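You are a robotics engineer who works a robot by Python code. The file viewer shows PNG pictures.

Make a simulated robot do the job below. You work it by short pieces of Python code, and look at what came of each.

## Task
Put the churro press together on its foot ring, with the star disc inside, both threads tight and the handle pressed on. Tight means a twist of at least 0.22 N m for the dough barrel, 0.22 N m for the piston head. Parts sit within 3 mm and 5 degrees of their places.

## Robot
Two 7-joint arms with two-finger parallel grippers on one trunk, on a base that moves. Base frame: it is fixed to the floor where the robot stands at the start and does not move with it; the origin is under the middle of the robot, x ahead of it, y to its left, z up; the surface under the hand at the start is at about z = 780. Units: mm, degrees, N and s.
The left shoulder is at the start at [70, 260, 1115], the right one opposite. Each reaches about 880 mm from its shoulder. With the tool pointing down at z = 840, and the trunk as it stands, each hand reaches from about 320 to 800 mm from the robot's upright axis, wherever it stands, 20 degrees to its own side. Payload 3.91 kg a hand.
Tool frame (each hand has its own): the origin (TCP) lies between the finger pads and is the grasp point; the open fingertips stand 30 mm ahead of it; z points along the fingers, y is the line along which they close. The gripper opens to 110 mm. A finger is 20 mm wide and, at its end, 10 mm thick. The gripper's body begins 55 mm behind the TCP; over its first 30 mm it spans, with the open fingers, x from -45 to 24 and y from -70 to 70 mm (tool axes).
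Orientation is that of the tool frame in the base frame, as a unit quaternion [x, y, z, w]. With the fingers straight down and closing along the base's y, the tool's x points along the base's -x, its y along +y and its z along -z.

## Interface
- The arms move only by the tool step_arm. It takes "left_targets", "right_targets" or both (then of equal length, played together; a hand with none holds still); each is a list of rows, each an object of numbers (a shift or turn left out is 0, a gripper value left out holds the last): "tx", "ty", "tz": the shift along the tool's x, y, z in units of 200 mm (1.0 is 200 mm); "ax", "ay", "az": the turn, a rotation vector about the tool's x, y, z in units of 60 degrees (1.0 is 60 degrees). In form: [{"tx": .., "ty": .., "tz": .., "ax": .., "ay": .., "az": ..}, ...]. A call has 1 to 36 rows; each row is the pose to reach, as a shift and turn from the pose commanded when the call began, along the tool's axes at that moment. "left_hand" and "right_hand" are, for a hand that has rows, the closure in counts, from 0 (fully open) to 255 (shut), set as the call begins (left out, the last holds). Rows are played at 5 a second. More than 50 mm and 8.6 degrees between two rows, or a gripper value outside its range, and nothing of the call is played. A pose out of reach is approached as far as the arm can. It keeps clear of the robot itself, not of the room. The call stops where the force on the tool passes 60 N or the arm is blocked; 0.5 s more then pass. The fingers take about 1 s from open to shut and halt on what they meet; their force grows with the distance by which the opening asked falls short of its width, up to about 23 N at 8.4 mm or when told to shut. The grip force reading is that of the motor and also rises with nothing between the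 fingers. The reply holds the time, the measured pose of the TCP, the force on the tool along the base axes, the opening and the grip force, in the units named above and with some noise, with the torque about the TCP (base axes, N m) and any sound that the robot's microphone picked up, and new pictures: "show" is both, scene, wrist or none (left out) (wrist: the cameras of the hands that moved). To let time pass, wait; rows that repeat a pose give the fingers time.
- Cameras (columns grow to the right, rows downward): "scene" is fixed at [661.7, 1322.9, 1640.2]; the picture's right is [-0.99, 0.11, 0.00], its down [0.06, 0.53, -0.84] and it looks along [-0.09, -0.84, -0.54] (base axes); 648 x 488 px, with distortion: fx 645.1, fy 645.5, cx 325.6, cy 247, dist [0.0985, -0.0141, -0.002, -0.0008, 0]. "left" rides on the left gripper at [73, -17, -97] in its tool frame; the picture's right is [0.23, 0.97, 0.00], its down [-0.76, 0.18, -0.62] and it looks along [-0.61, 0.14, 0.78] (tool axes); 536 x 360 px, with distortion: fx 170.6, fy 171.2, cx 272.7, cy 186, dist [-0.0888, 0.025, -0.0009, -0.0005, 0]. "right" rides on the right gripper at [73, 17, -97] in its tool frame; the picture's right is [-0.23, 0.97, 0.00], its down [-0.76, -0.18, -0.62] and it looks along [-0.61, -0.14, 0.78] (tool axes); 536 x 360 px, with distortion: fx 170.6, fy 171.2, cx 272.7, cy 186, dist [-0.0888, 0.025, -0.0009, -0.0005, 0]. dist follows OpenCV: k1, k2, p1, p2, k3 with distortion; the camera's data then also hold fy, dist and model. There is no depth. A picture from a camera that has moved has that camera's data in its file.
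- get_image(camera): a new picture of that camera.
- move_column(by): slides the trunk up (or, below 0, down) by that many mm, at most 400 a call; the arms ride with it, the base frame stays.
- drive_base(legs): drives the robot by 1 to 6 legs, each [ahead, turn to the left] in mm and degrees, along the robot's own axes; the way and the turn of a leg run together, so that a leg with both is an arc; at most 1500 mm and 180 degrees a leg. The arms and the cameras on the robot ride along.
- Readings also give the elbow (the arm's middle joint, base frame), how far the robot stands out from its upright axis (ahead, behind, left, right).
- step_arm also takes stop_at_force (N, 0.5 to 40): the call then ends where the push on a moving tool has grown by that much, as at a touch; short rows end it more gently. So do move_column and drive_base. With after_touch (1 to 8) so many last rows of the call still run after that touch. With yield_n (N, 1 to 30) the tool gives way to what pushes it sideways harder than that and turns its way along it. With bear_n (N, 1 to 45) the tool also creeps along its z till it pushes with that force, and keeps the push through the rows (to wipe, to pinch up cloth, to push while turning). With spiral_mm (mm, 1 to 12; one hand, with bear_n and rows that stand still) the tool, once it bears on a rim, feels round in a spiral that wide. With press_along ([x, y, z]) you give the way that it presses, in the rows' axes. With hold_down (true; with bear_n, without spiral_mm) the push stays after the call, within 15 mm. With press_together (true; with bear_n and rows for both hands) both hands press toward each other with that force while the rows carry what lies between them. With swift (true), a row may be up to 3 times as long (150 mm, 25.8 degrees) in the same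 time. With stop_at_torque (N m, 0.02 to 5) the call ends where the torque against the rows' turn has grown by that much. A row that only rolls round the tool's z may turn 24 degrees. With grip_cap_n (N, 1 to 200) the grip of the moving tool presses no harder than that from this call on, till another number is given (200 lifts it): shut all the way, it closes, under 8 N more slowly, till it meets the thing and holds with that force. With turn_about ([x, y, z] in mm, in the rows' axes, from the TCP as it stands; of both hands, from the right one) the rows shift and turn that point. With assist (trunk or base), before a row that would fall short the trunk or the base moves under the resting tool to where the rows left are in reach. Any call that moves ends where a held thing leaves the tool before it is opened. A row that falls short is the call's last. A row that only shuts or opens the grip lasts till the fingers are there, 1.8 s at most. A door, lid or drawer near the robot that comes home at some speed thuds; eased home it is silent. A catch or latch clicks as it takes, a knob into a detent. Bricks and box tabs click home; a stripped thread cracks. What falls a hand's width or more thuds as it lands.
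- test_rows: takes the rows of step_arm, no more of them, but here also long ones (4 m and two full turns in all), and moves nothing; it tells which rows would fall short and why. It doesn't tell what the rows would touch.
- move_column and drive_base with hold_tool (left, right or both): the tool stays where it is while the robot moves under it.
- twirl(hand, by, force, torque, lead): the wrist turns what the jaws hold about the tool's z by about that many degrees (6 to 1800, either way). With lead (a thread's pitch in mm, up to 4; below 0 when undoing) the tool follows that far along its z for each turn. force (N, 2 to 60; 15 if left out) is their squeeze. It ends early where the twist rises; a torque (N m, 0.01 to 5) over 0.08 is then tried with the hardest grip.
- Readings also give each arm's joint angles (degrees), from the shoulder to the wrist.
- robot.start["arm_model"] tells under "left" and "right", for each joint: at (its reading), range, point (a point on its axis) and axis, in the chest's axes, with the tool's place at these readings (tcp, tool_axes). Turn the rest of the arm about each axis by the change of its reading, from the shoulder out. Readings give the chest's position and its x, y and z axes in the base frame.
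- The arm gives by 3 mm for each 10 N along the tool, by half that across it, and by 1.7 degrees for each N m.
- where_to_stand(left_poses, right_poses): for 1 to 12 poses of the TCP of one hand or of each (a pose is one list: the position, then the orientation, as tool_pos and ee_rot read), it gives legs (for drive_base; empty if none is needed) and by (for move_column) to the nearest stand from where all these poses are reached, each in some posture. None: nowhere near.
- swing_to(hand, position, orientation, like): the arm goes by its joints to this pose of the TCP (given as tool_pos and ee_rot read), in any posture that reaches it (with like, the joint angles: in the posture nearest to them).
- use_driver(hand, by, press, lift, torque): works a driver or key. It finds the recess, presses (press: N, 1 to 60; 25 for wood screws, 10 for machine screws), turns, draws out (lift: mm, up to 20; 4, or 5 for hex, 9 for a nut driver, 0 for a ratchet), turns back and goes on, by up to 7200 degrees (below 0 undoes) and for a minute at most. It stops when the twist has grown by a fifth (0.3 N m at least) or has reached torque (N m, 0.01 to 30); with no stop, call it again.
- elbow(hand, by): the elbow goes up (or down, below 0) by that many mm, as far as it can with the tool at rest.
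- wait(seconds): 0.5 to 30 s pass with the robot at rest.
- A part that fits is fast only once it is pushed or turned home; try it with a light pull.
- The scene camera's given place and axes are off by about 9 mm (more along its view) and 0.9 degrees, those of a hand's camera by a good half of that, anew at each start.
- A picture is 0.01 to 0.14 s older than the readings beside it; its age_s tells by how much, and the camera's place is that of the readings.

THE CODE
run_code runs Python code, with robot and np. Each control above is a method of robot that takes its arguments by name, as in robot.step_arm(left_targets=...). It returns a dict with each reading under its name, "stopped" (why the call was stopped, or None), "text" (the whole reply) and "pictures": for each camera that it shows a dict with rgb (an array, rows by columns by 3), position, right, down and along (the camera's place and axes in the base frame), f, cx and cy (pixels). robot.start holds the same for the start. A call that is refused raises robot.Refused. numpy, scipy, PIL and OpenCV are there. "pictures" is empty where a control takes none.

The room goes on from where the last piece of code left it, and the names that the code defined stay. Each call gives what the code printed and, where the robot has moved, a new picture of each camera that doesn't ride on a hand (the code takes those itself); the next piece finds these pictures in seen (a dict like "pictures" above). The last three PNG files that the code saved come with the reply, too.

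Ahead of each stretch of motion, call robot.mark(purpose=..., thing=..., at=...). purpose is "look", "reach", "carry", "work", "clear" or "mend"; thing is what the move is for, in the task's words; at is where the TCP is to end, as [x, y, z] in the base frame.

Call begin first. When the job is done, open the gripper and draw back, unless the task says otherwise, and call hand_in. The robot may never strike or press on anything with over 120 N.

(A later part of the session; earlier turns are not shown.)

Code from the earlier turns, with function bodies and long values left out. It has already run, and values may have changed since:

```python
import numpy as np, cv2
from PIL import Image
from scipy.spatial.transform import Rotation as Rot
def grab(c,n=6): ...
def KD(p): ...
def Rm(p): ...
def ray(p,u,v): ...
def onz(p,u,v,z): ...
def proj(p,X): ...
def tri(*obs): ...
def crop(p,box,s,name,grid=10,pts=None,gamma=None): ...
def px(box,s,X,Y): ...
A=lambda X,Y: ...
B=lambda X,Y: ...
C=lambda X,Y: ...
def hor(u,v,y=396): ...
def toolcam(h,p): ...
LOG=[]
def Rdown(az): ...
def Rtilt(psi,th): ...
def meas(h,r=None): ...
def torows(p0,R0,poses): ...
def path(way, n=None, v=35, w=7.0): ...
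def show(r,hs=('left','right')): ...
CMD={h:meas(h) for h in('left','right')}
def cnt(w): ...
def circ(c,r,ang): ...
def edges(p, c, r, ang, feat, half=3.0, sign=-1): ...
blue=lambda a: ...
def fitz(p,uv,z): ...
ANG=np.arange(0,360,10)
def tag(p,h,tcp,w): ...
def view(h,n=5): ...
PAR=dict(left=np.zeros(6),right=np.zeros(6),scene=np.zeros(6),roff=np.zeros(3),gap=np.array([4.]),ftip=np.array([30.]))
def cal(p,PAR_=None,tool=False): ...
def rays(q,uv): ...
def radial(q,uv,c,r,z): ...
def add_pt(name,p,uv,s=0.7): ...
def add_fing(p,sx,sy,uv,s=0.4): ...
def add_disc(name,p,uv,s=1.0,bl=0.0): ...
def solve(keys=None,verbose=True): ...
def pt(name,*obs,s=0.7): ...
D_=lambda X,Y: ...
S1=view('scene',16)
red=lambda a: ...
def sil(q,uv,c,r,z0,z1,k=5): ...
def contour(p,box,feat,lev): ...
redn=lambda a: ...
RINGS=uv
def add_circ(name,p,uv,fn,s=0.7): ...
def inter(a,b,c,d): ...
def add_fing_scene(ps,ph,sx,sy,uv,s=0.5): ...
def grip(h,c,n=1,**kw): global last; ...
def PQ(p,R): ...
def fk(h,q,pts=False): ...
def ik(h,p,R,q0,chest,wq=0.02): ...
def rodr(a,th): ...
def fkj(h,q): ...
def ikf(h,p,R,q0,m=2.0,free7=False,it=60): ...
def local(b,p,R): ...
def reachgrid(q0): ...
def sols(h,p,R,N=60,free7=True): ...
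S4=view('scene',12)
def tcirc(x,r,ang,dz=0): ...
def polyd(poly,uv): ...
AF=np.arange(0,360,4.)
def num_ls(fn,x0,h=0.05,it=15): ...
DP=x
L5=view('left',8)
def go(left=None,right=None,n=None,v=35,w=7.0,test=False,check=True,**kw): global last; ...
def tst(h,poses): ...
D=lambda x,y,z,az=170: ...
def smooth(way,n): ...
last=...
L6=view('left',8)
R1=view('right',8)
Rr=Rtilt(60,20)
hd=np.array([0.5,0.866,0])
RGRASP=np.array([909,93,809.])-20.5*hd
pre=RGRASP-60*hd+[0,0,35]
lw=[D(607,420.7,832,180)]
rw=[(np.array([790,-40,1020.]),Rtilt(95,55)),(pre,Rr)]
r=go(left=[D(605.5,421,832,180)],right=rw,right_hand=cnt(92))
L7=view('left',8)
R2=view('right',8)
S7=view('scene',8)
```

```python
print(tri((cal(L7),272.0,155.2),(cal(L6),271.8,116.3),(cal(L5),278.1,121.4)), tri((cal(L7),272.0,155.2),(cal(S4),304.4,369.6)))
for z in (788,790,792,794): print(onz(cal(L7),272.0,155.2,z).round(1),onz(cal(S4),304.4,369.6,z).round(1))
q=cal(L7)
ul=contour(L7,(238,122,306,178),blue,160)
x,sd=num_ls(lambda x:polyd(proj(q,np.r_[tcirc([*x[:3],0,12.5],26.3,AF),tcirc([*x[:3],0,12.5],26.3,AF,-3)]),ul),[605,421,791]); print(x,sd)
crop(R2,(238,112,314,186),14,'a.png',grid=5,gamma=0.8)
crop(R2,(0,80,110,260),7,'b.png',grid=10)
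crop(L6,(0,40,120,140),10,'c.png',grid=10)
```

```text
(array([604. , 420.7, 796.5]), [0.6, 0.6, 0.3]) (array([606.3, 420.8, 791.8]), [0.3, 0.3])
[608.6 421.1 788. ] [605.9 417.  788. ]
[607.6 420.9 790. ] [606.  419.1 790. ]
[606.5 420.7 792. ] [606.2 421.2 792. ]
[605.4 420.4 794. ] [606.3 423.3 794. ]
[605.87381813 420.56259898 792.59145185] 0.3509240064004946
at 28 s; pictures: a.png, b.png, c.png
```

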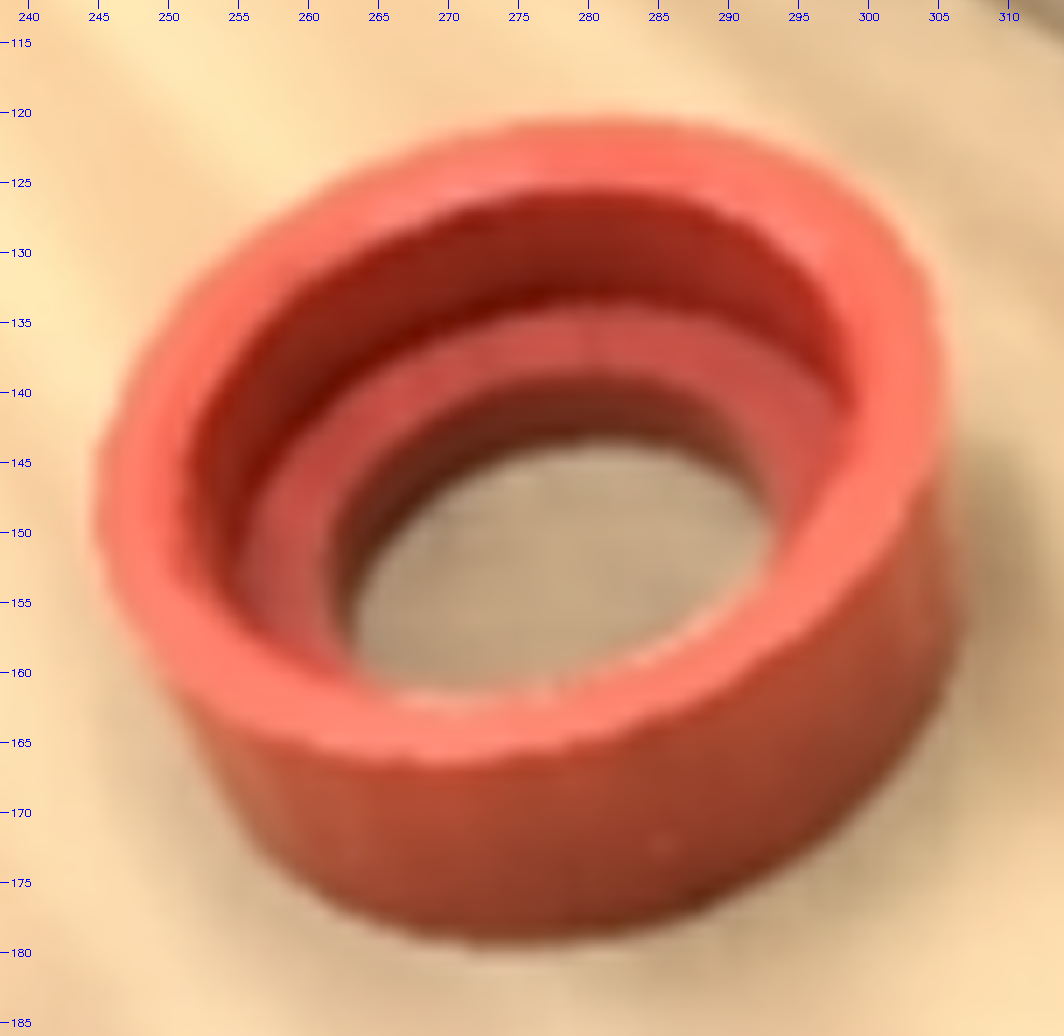

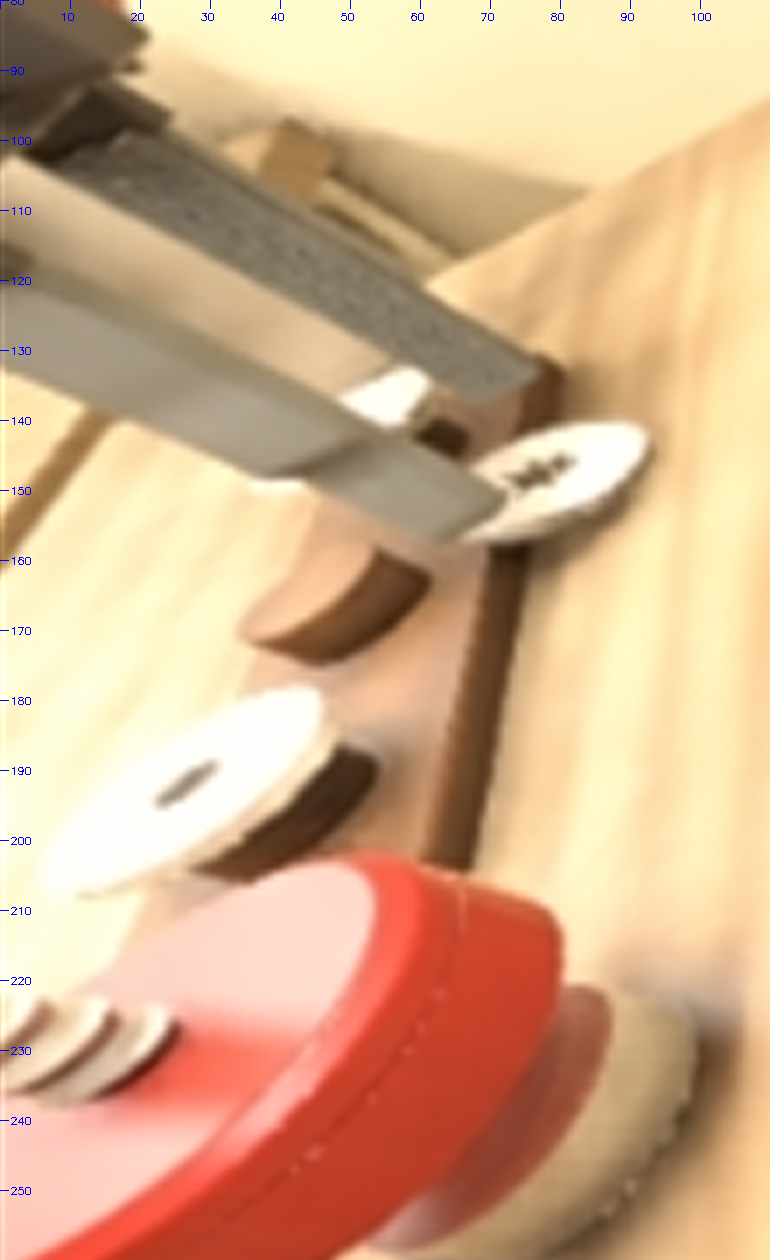

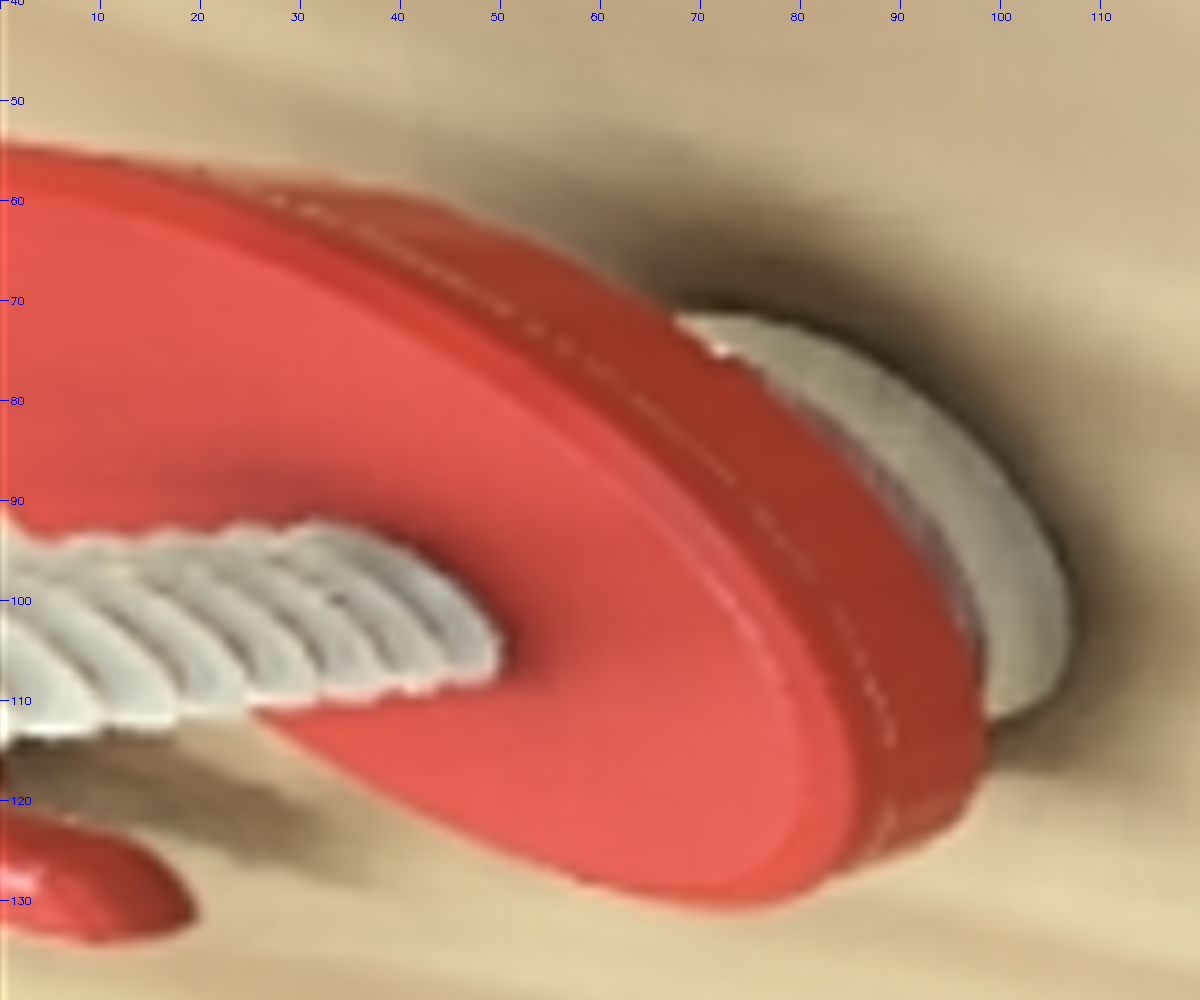

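```python
def rows(h,poses,check=True,**kw):
    global last
    a={h+'_targets':torows(*CMD[h],poses)}
    if check:
        t=robot.test_rows(**a)['text']
        if not t.startswith('every row is in reach'): print(t); raise RuntimeError('short')
    r=robot.step_arm(**a,**kw); last=r; LOG.append(r)
    CMD[h]=(np.array(poses[-1][0],float),poses[-1][1]) if not(r['stopped'] or 'out of reach' in r['text'] or 'bear_n' in kw) else meas(h)
    show(r,(h,)); return r
CMD['left']=meas('left')
Rt=Rot.from_euler('y',12.5,degrees=True).as_matrix()@Rdown(180); zt=Rt[:,2]
cm=np.array([606.2,420.7,792.0])+1.5*zt
at=lambda depth:cm-(30-depth)*zt
robot.mark(purpose='mend',thing='star disc',at=at(6).round(1).tolist())
ps=path([CMD['left'],(at(1),Rt)],n=5)+[(at(d),Rt) for d in np.arange(2,12.1,1)]
r=rows('left',ps,stop_at_force=2.5)
p,R=meas('left'); print('lowest corner',p+R@[-10,0,30],'depth',(p+30*zt-cm)@zt)
L8=view('left',8); crop(L8,(205,105,345,215),9,'a.png')
R3=view('right',8); crop(R3,(40,110,110,180),14,'b.png',grid=10)
```

```text
t 31.5 stopped: stopped in row 15 (left hand): the force on the tool changed by as much as was asked; the commanded pose now lies on the row's line, as far along as the tool got
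left [610.3 419.3 812.1] az -179.9 z [-0.223  0.002 -0.975] F [0.2, -0.2, 0.6] T [0.0, 0.0, -0.02] w 69.9 g 0.1 J [62.2, 57.4, -97.4, 100.1, -71.6, -11.5, 131.2]
  | left joints allow a turn about the tool's z of: [310.0, -40.0]
  | stopped in row 15 (left hand): the force on the tool changed by as much as was asked; the commanded pose now lies on the row's line, as far along as the tool got
lowest corner [613.37339129 419.37499635 780.62701728] depth 7.989047839743036
at 31 s; pictures: scene, a.png, b.png
```

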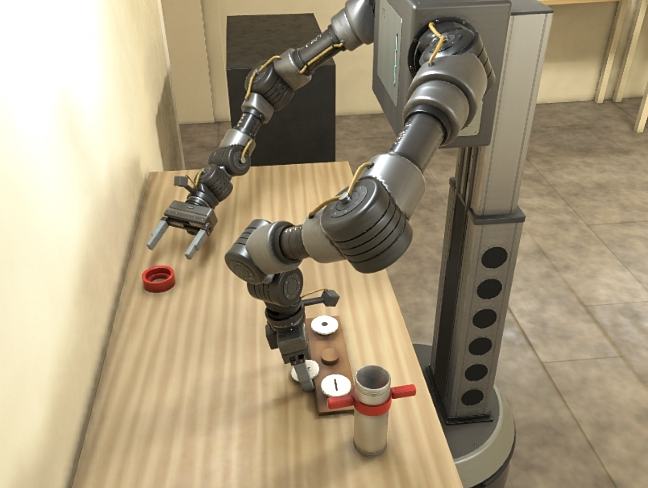

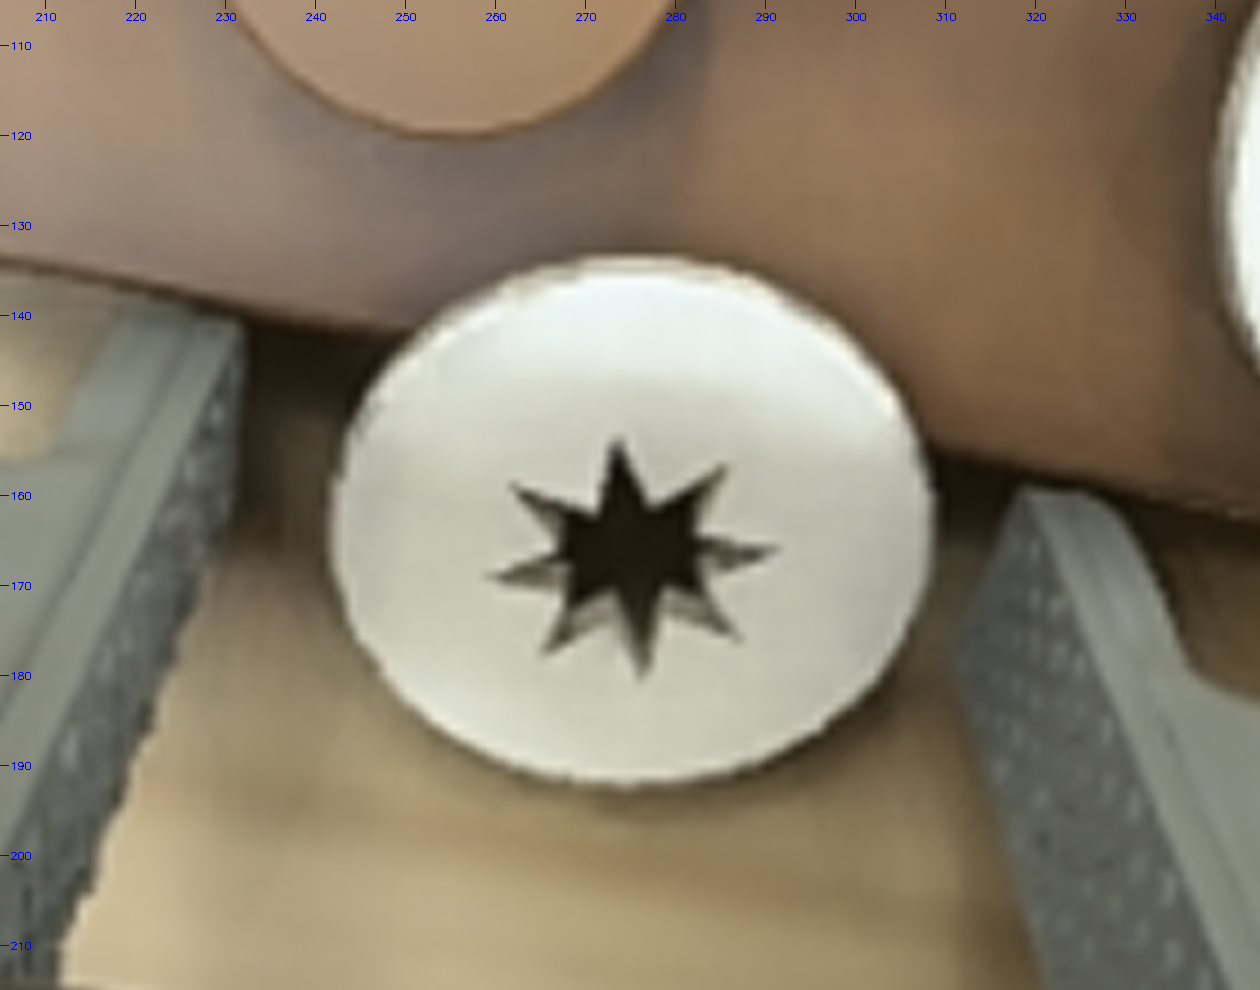

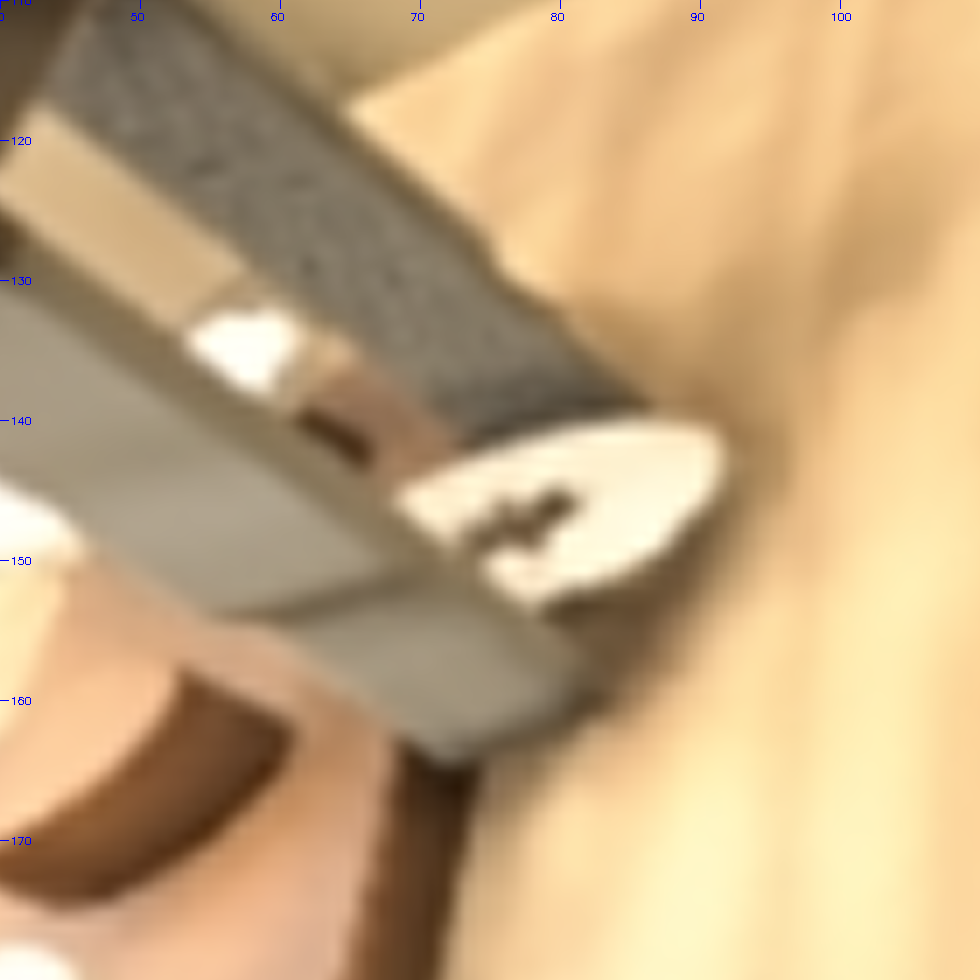

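```python
p,R=CMD['left']
r=rows('left',[(p+[0.3,1.2,0.4],R)],left_hand=255,grip_cap_n=15)
r=grip('left',255) if r['left_grasp_force']<10 else r
L9=view('left',6)
if 50<r['left_grip_width']<56:
    robot.mark(purpose='carry',thing='star disc',at=[618,415,850])
    r=go(left=[(np.array([618,416,850.]),Rot.from_euler('y',6,degrees=True).as_matrix()@Rdown(178))],n=5)
L10=view('left',6)
a=crop(L9,(225,120,330,205),9,None); b=crop(L10,(225,120,330,205),9,None); Image.fromarray(np.vstack([a,b])).save('a.png')
```

```text
t 32.6 stopped: None
left [610.8 421.7 812.5] az -180.0 z [-0.223  0.002 -0.975] F [-1.2, 0.1, 0.1] T [-0.05, 0.0, -0.02] w 52.0 g 13.3 J [62.3, 57.6, -97.3, 99.9, -71.7, -11.3, 130.9]
  | left joints allow a turn about the tool's z of: [310.0, -40.0]
t 34.0 stopped: None
left [617.2 418.  849.8] az 178.1 z [-0.108 -0.006 -0.994] F [-0.8, 0.3, -0.5] T [-0.02, 0.02, -0.02] w 52.0 g 13.1 J [64.8, 62.4, -94.8, 110.0, -72.0, -15.4, 133.4]
  | left joints allow a turn about the tool's z of: [310.0, -40.0]
at 34 s; pictures: scene, a.png
```

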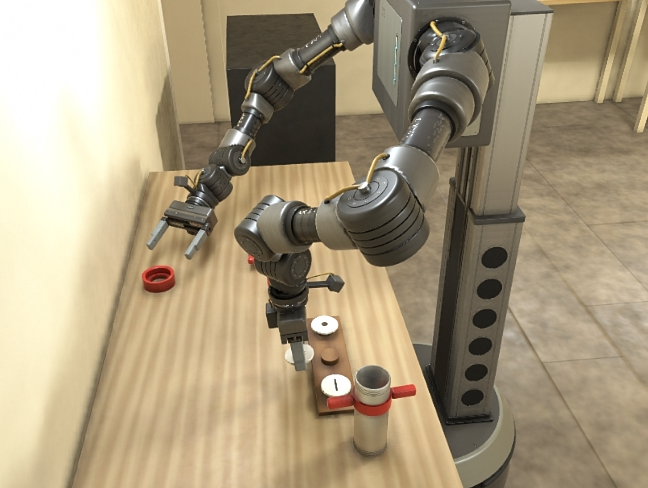

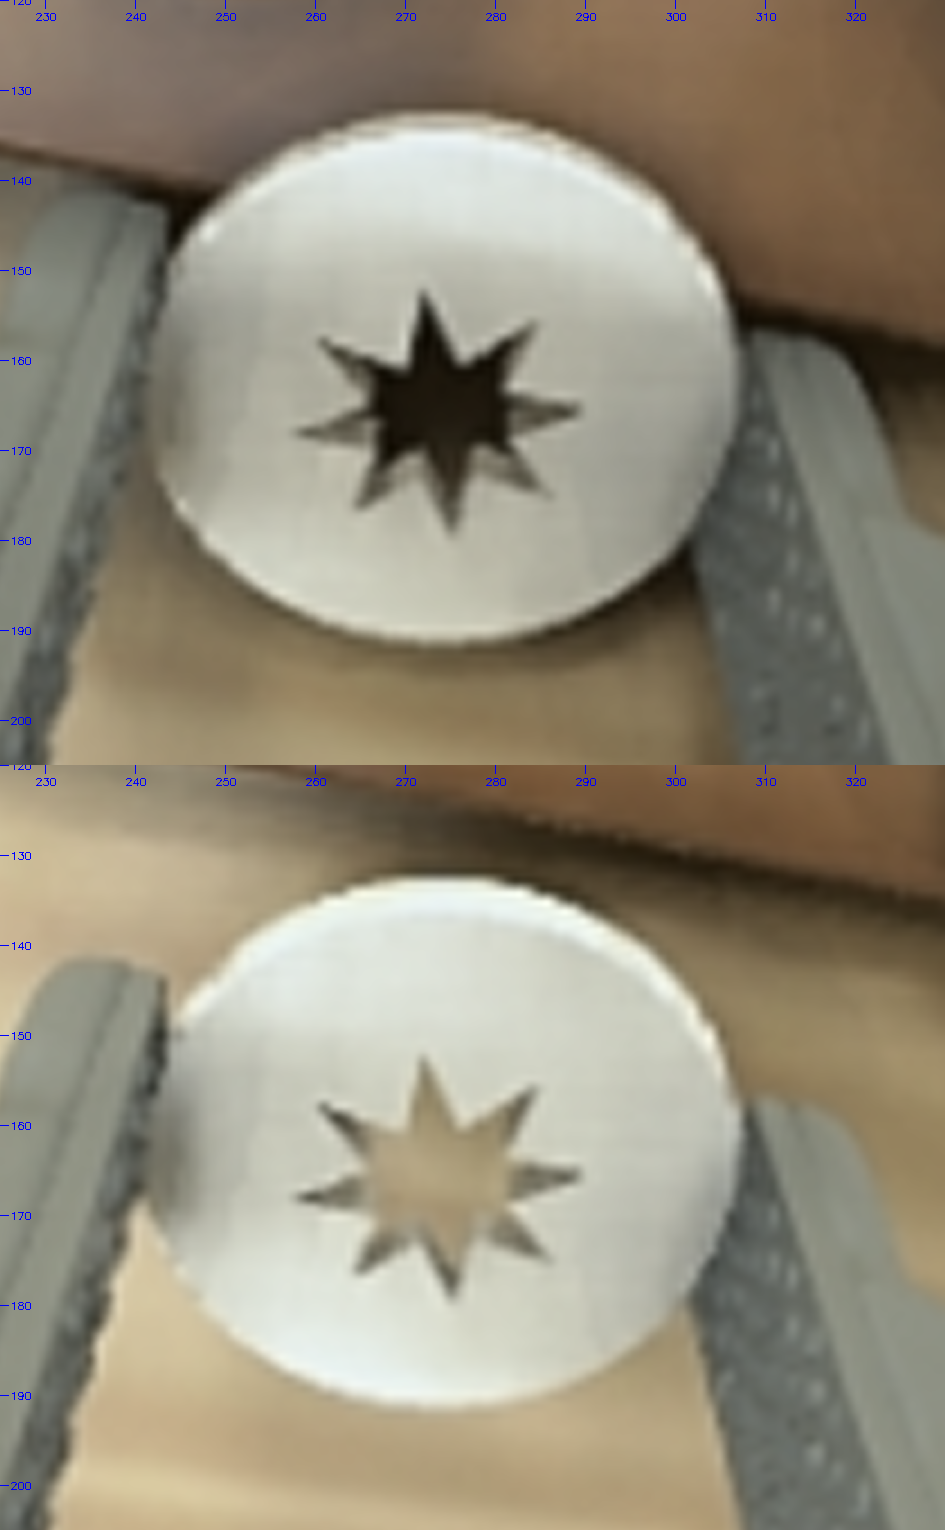

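```python
R4=view('right',10); q=cal(R4); print(R4['tp'],R2['tp'],R3['tp'])
lum=lambda a:a[...,0]
uo=contour(R4,(238,112,314,186),redn,0.25)
x,sd=num_ls(lambda x:sil(q,uo,x[:2],x[2],780.6,780.6+x[3],9),[908,92,34,25]); print('outer',x.round(2),sd)
c=np.r_[x[:2],780.6+x[3]]
ui=edges(q,c,28,np.arange(-40,161,8),lum,half=3,sign=1)
print('inner',fitz(q,ui,c[2]))
ul=edges(q,c-[0,0,15],28,np.arange(10,121,8),lum,half=3,sign=-1)
uh=edges(q,c-[0,0,15],20,np.arange(0,131,8),lum,half=2.5,sign=1)
ut=edges(q,np.r_[c[:2],780.6],20,np.arange(10,121,8),lambda a:a[...,1],half=2.5,sign=-1)
f=lambda x:np.r_[sil(q,uo,x[:2],x[2],780.6,780.6+x[3],9),radial(q,ui,x[:2],x[4],780.6+x[3]),radial(q,ul,x[:2],x[4],780.6+x[5]),radial(q,uh,x[:2],x[6],780.6+x[5]),radial(q,ut,x[:2],x[6],780.6)]
x,sd=num_ls(f,[*x,28,10,20]); print(x.round(2),sd); RG0=x
crop(R4,(238,112,314,186),14,'a.png',grid=5,pts=np.r_[uo,ui,ul,uh,ut])
print(num_ls(lambda x:sil(cal(S1),RINGS,x[:2],x[2],780.6,780.6+x[3],9),[908,92,34,25]))
```

```text
[870.9  23.6 844.7] [870.7  23.4 845.2] [870.7  23.6 844.9]
outer [907.38  91.87  34.81  25.93] 0.17979240545096084
inner (array([906.48321398,  90.04926475,  27.42681531]), np.float64(0.15448872026092322))
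[907.53  92.25  35.08  25.24  27.04  10.2   19.51] 0.2489780235392895
(array([909.31994274,  90.60743714,  33.84801571,  25.67234441]), np.float64(0.14778401267062066))
at 34 s; pictures: a.png
```

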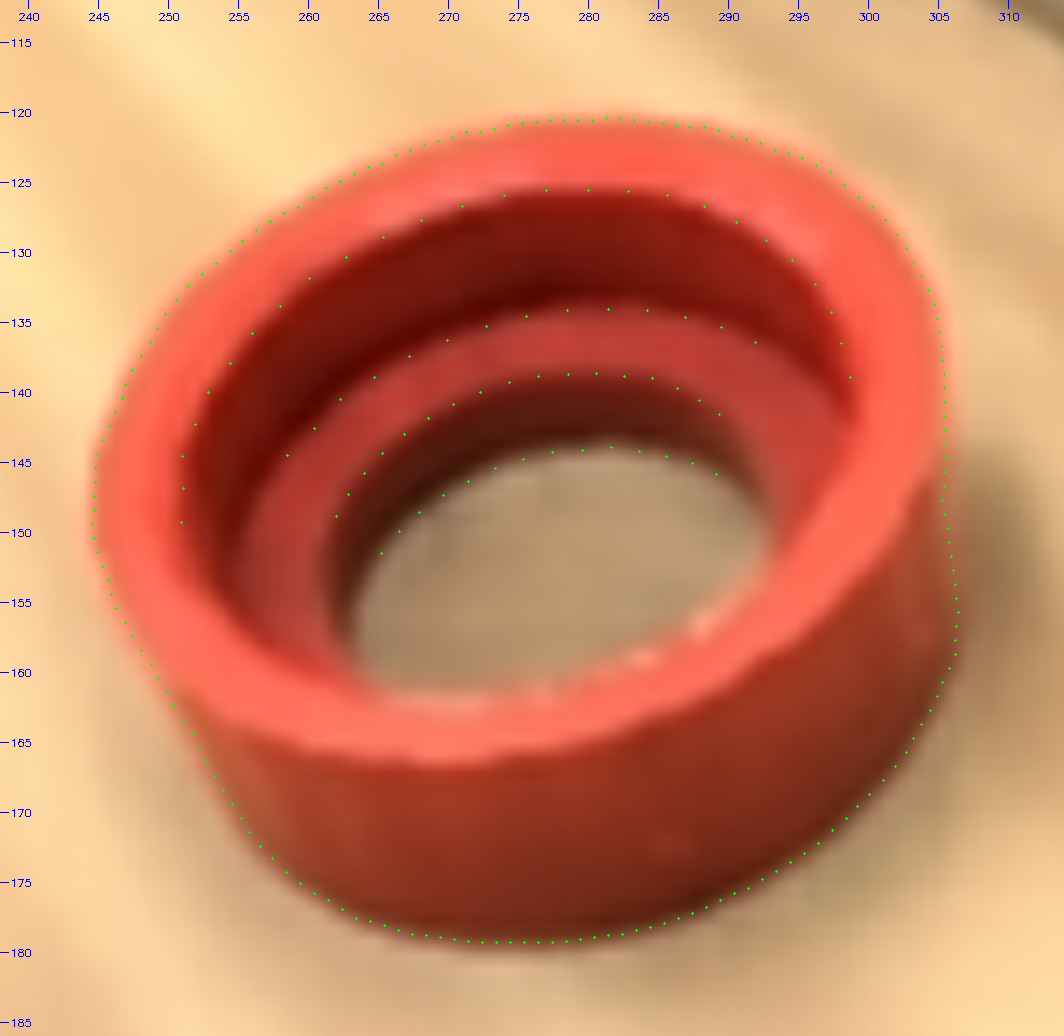

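```python
CMD['right']=meas('right'); CMD['left']=meas('left')
RC=np.array([907.3,91.4]); RGRASP=np.r_[RC,808.5]-20.5*hd
robot.mark(purpose='reach',thing='foot ring',at=RGRASP.round(1).tolist())
r=go(right=[(RGRASP-22*hd+[0,0,9],Rr),(RGRASP,Rr)],left=[D(770,290,880,160)],n=10,right_hand=cnt(86))
R5=view('right',8); q=cal(R5)
crop(R5,(190,105,360,235),7,'a.png',pts=np.r_[proj(q,circ([*RC,806],34.5,ANG)),proj(q,circ([*RC,806],27.4,ANG))])
S8=view('scene',8); crop(S8,(120,190,260,310),8,'b.png')
```

```text
t 36.5 stopped: None
left [769.9 287.6 881.9] az 160.2 z [ 0.006  0.001 -1.   ] F [0.2, 0.6, 0.3] T [0.03, 0.02, 0.02] w 52.0 g 13.7 J [78.5, 36.9, -101.6, 92.5, -71.6, -10.4, 124.7]
right [897.3  71.8 809.6] az 59.7 z [ 0.47   0.813 -0.343] F [-0.4, 0.3, -0.2] T [0.03, 0.02, -0.02] w 86.1 g 0.0 J [51.5, 3.3, -101.9, 41.9, 11.9, 14.7, -112.9]
  | left joints allow a turn about the tool's z of: [310.0, -50.0]
  | right joints allow a turn about the tool's z of: [310.0, -100.0]
at 36 s; pictures: scene, a.png, b.png
```

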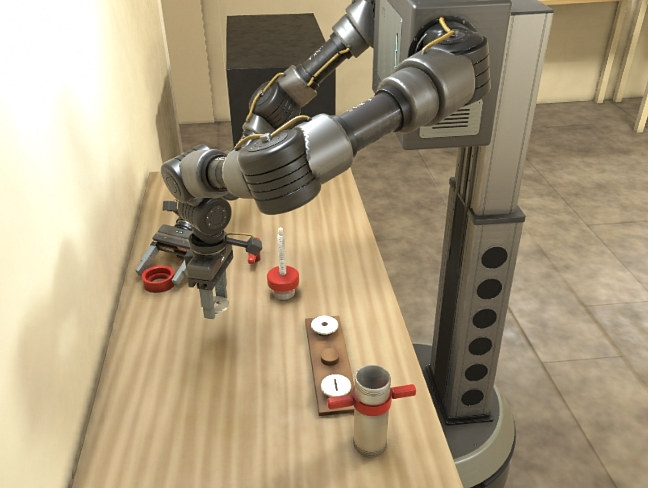

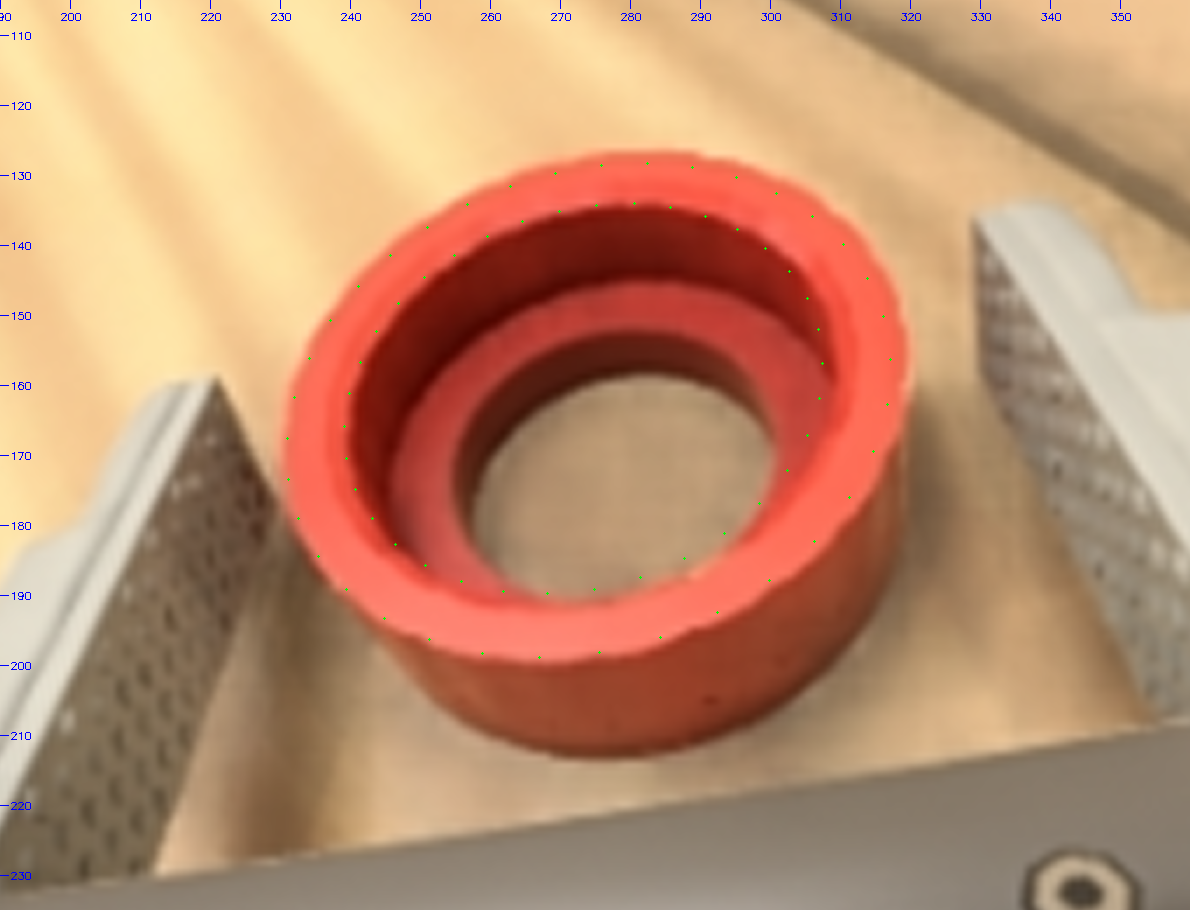

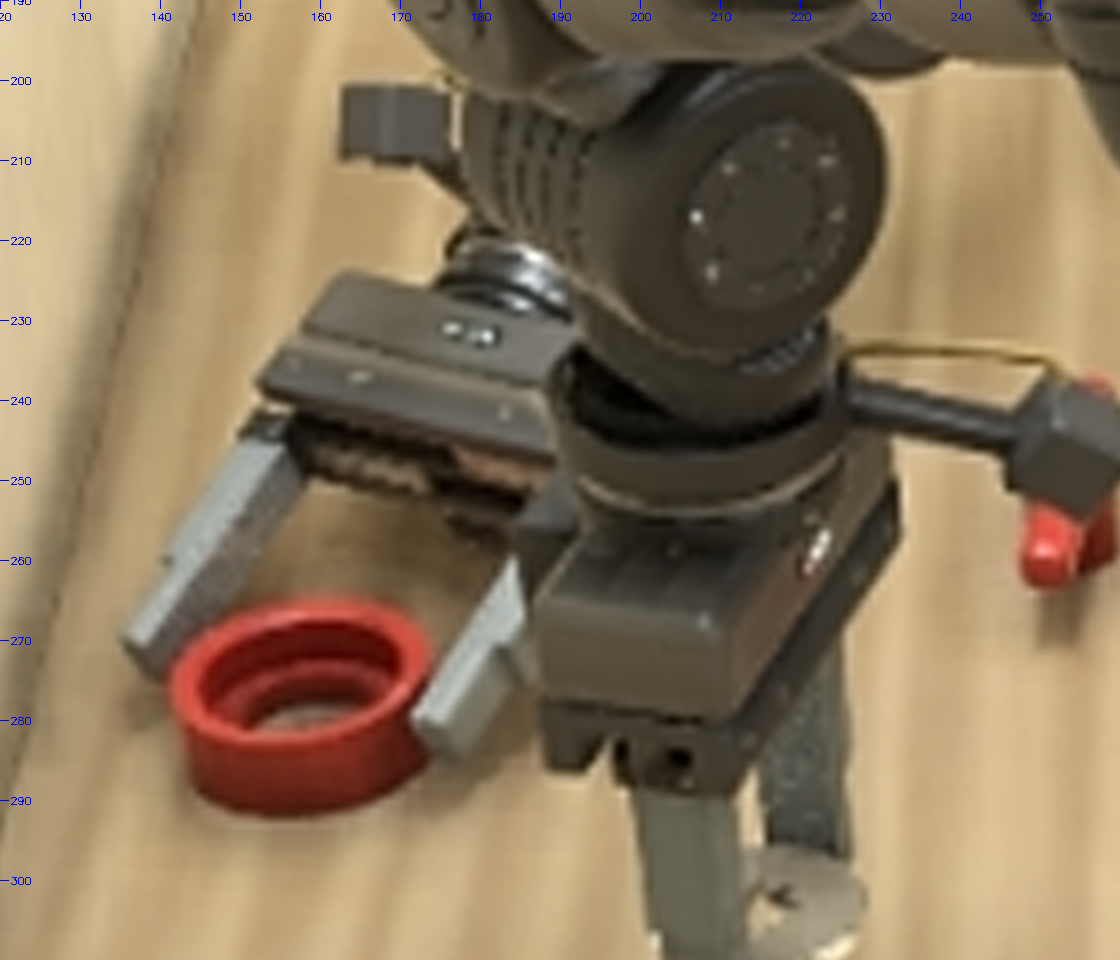

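```python
p,R=CMD['right']
r=rows('right',[(p+3*hd+[0,0,-0.7],R)],right_hand=255,grip_cap_n=200)
if r['right_grasp_force']<18: r=grip('right',255)
R6=view('right',6)
if 64<r['right_grip_width']<72:
    p,R=CMD['right']
    robot.mark(purpose='carry',thing='foot ring',at=(p+[-43,0,0]).round(1).tolist())
    r=go(right=[(p+[-43,0,0],R)],left=[D(845,135,882,150),D(864.3,91.4,872,150)],n=11)
R7=view('right',8); L11=view('left',8)
crop(R7,(170,20,380,235),5,'a.png',pts=np.r_[proj(cal(R7),circ([RC[0]-43,RC[1],806],34.5,ANG))])
crop(L11,(200,80,350,210),8,'b.png',pts=np.r_[proj(cal(L11),circ([RC[0]-43,RC[1],806],34.5,ANG))])
```

```text
t 37.4 stopped: None
right [899.7  74.9 808. ] az 59.7 z [ 0.47   0.813 -0.343] F [-0.9, -0.9, 0.2] T [0.01, -0.02, 0.01] w 69.0 g 22.9 J [51.3, 2.3, -101.8, 40.1, 11.8, 15.5, -112.8]
  | right joints allow a turn about the tool's z of: [310.0, -100.0]
t 40.1 stopped: None
left [860.5  87.4 873. ] az 149.9 z [ 0.012  0.005 -1.   ] F [-0.4, -0.7, 0.1] T [0.02, 0.02, 0.02] w 52.0 g 13.2 J [78.9, 0.8, -104.7, 50.2, -71.3, 0.0, 110.7]
right [856.2  75.5 807.9] az 59.7 z [ 0.47   0.813 -0.343] F [-0.1, -0.8, 1.1] T [0.05, -0.06, 0.0] w 69.0 g 22.8 J [50.4, 8.2, -103.3, 55.7, 13.9, 5.8, -115.6]
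  | left joints allow a turn about the tool's z of: [310.0, -70.0]
  | right joints allow a turn about the tool's z of: [270.0, -90.0]
at 40 s; pictures: scene, a.png, b.png
```

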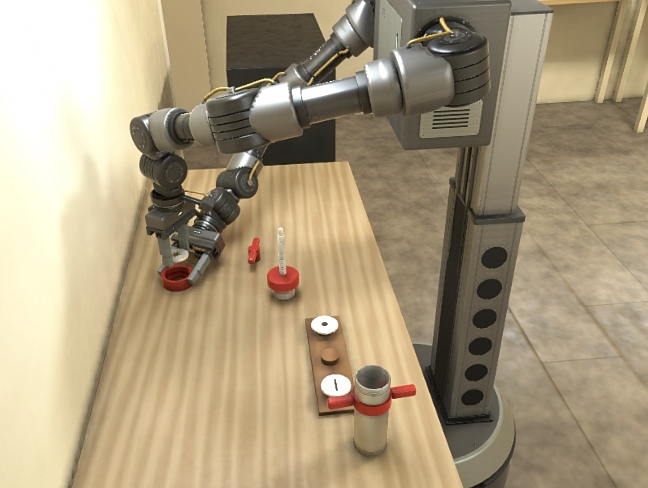

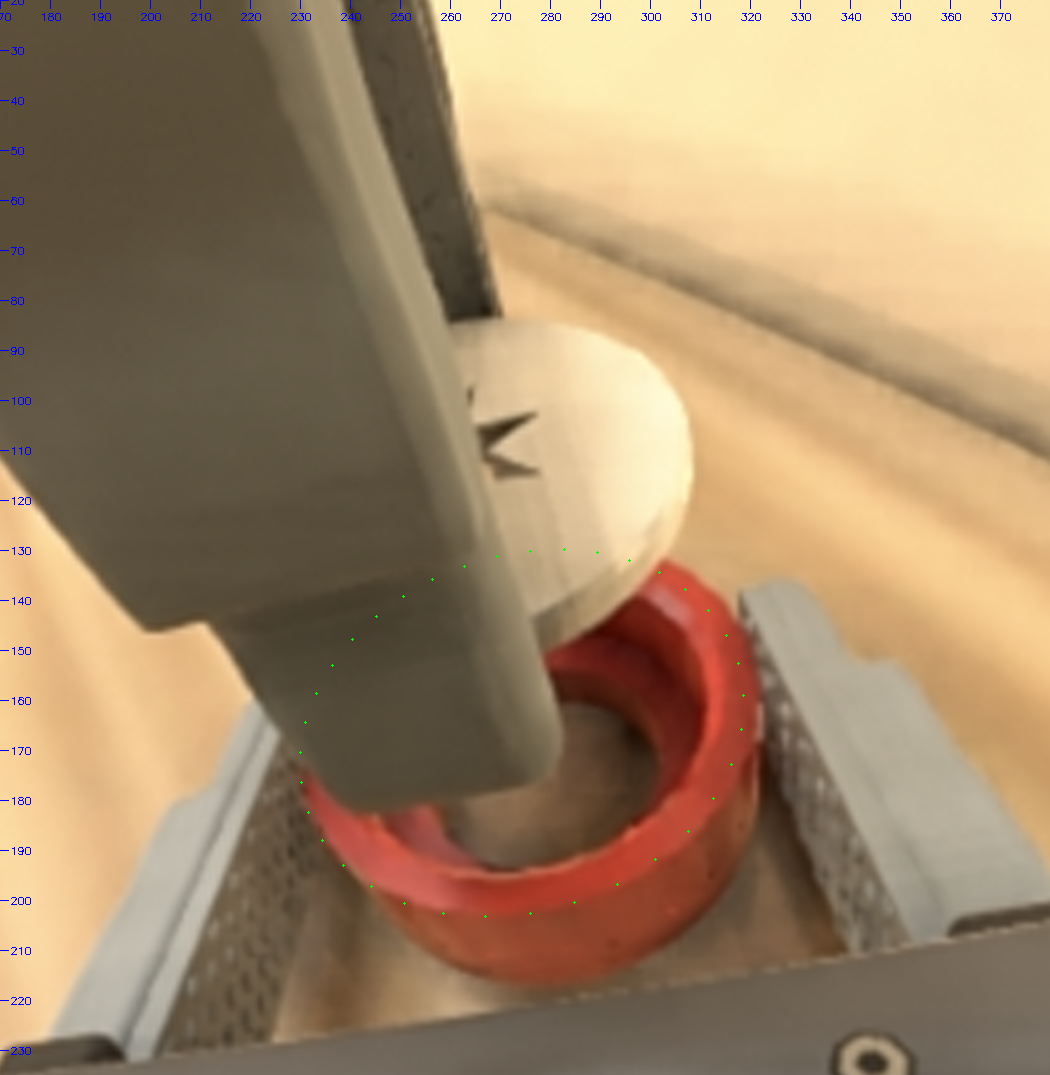

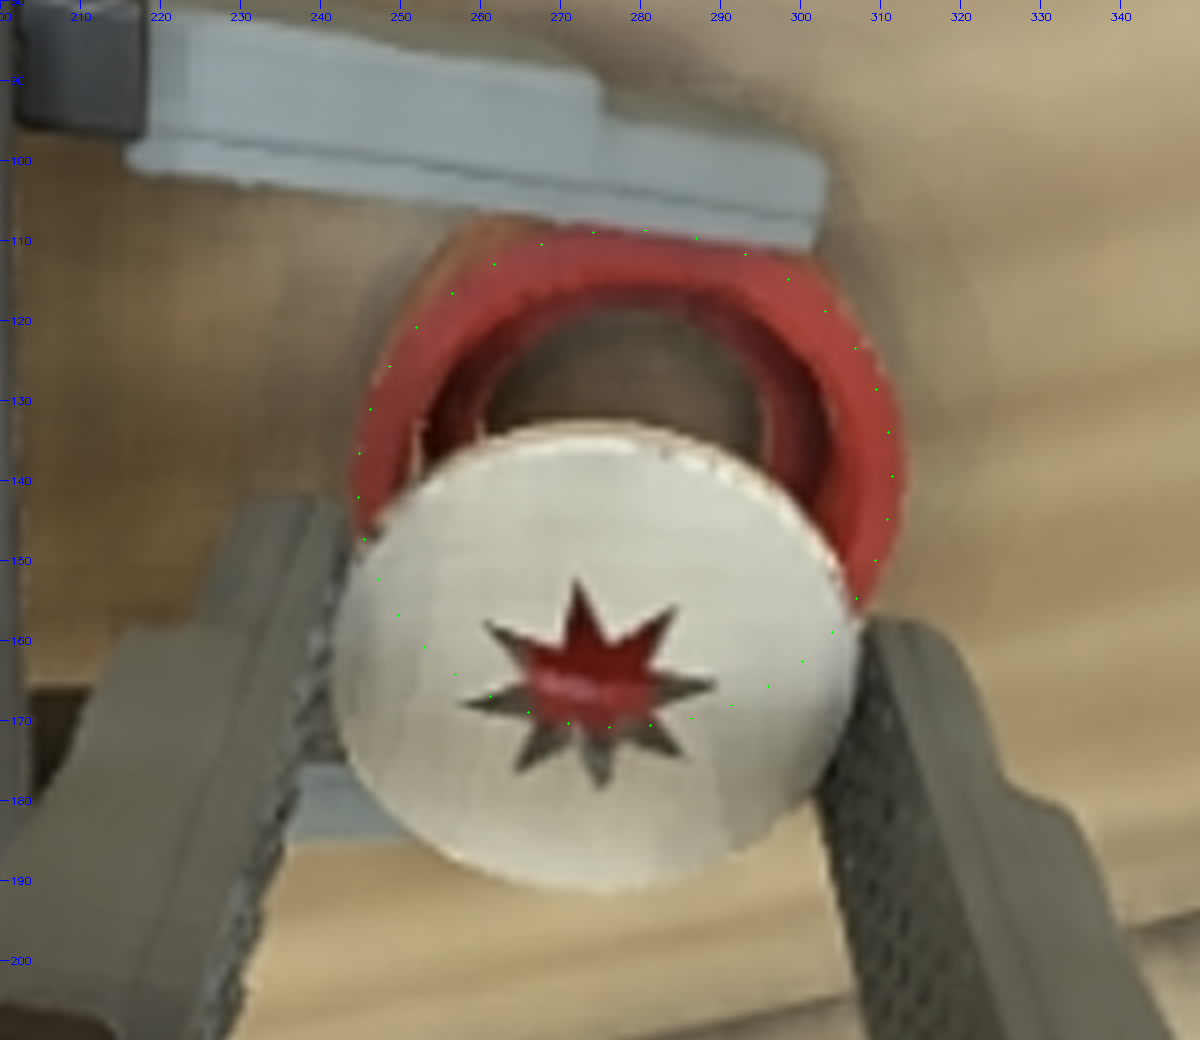

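```python
green=lambda a:a[...,1]
def ring_fit_right(p,c0,angs_o,angs_i,show_=None):
    q=cal(p); c=np.r_[c0,806.0]
    for it in range(2):
        uo=edges(q,c,35,angs_o,lambda a:-redn(a)*255,half=3,sign=1); ui=edges(q,c,27.4,angs_i,lum,half=3,sign=1)
        x,sd=num_ls(lambda x:np.r_[radial(q,uo,x[:2],35,x[2]),radial(q,ui,x[:2],x[3],x[2]-1)],[*c,27.4]); c=x[:3]
    return x,sd,np.r_[uo,ui]
x,sd,pts=ring_fit_right(R6,RC,np.arange(-10,131,6),np.arange(-30,151,6)); print('R6',x.round(2),sd,'in tool',(R6['tR'].T@(x[:3]-R6['tp']-PAR['roff'])).round(2))
RINGT=R6['tR'].T@(x[:3]-R6['tp']-PAR['roff'])
crop(R6,(215,115,335,230),9,'a.png',pts=np.r_[pts,proj(cal(R6),circ(x[:3]-[0,0,15],x[3],ANG)),proj(cal(R6),circ(x[:3]-[0,0,25],35,ANG))])
print('ring now (right)',R7['tp']+PAR['roff']+R7['tR']@RINGT)
# disc in left tool frame
qt=cal(L11,tool=True)
ud=edges(qt,np.array([0,0,21.5]),26.4,np.r_[np.arange(120,241,6)],blue,half=3)
sc=np.mean([inter((577,577),(602,792),(463,706),(718,685)),inter((482,620),(689,758),(679,605),(514,776))],0)/8+[200,80]
for z in (20,21,22,23): print(z,onz(qt,*sc,z).round(2),fitz(qt,ud,z))
q=cal(L11)
uo=edges(q,np.r_[864.8,91.4,806],35,np.r_[np.arange(35,111,5),np.arange(195,256,5)],lambda a:-redn(a)*255,half=3,sign=1)
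for z in (804,806,808): print(z,fitz(q,uo,z))
crop(L11,(230,95,325,200),10,'b.png',pts=np.r_[ud,uo])
```

```text
R6 [908.64  88.48 808.43  27.24] 0.13741593226908813 in tool [ 6.26  0.36 14.68]
ring now (right) [865.12859572  89.0872349  808.32447776]
20 [-0.32 -0.16 20.  ] (array([ 0.98288041, -0.10531772, 27.47905848]), np.float64(0.6372938028862246))
21 [-9.4e-01 -1.0e-02  2.1e+01] (array([ 0.37479007,  0.04870843, 27.71599522]), np.float64(0.6428689059464762))
22 [-1.56  0.14 22.  ] (array([-0.23329577,  0.20273508, 27.95293679]), np.float64(0.6484447100064553))
23 [-2.18  0.3  23.  ] (array([-0.84137624,  0.3567623 , 28.18988394]), np.float64(0.6540212363848042))
804 (array([865.45548286,  91.5312751 ,  35.97829249]), np.float64(0.6975457725210212))
806 (array([864.51134379,  91.72751308,  35.54329825]), np.float64(0.6891122010063598))
808 (array([863.56719914,  91.92375245,  35.10830449]), np.float64(0.680678657134873))
at 40 s; pictures: a.png, b.png
```

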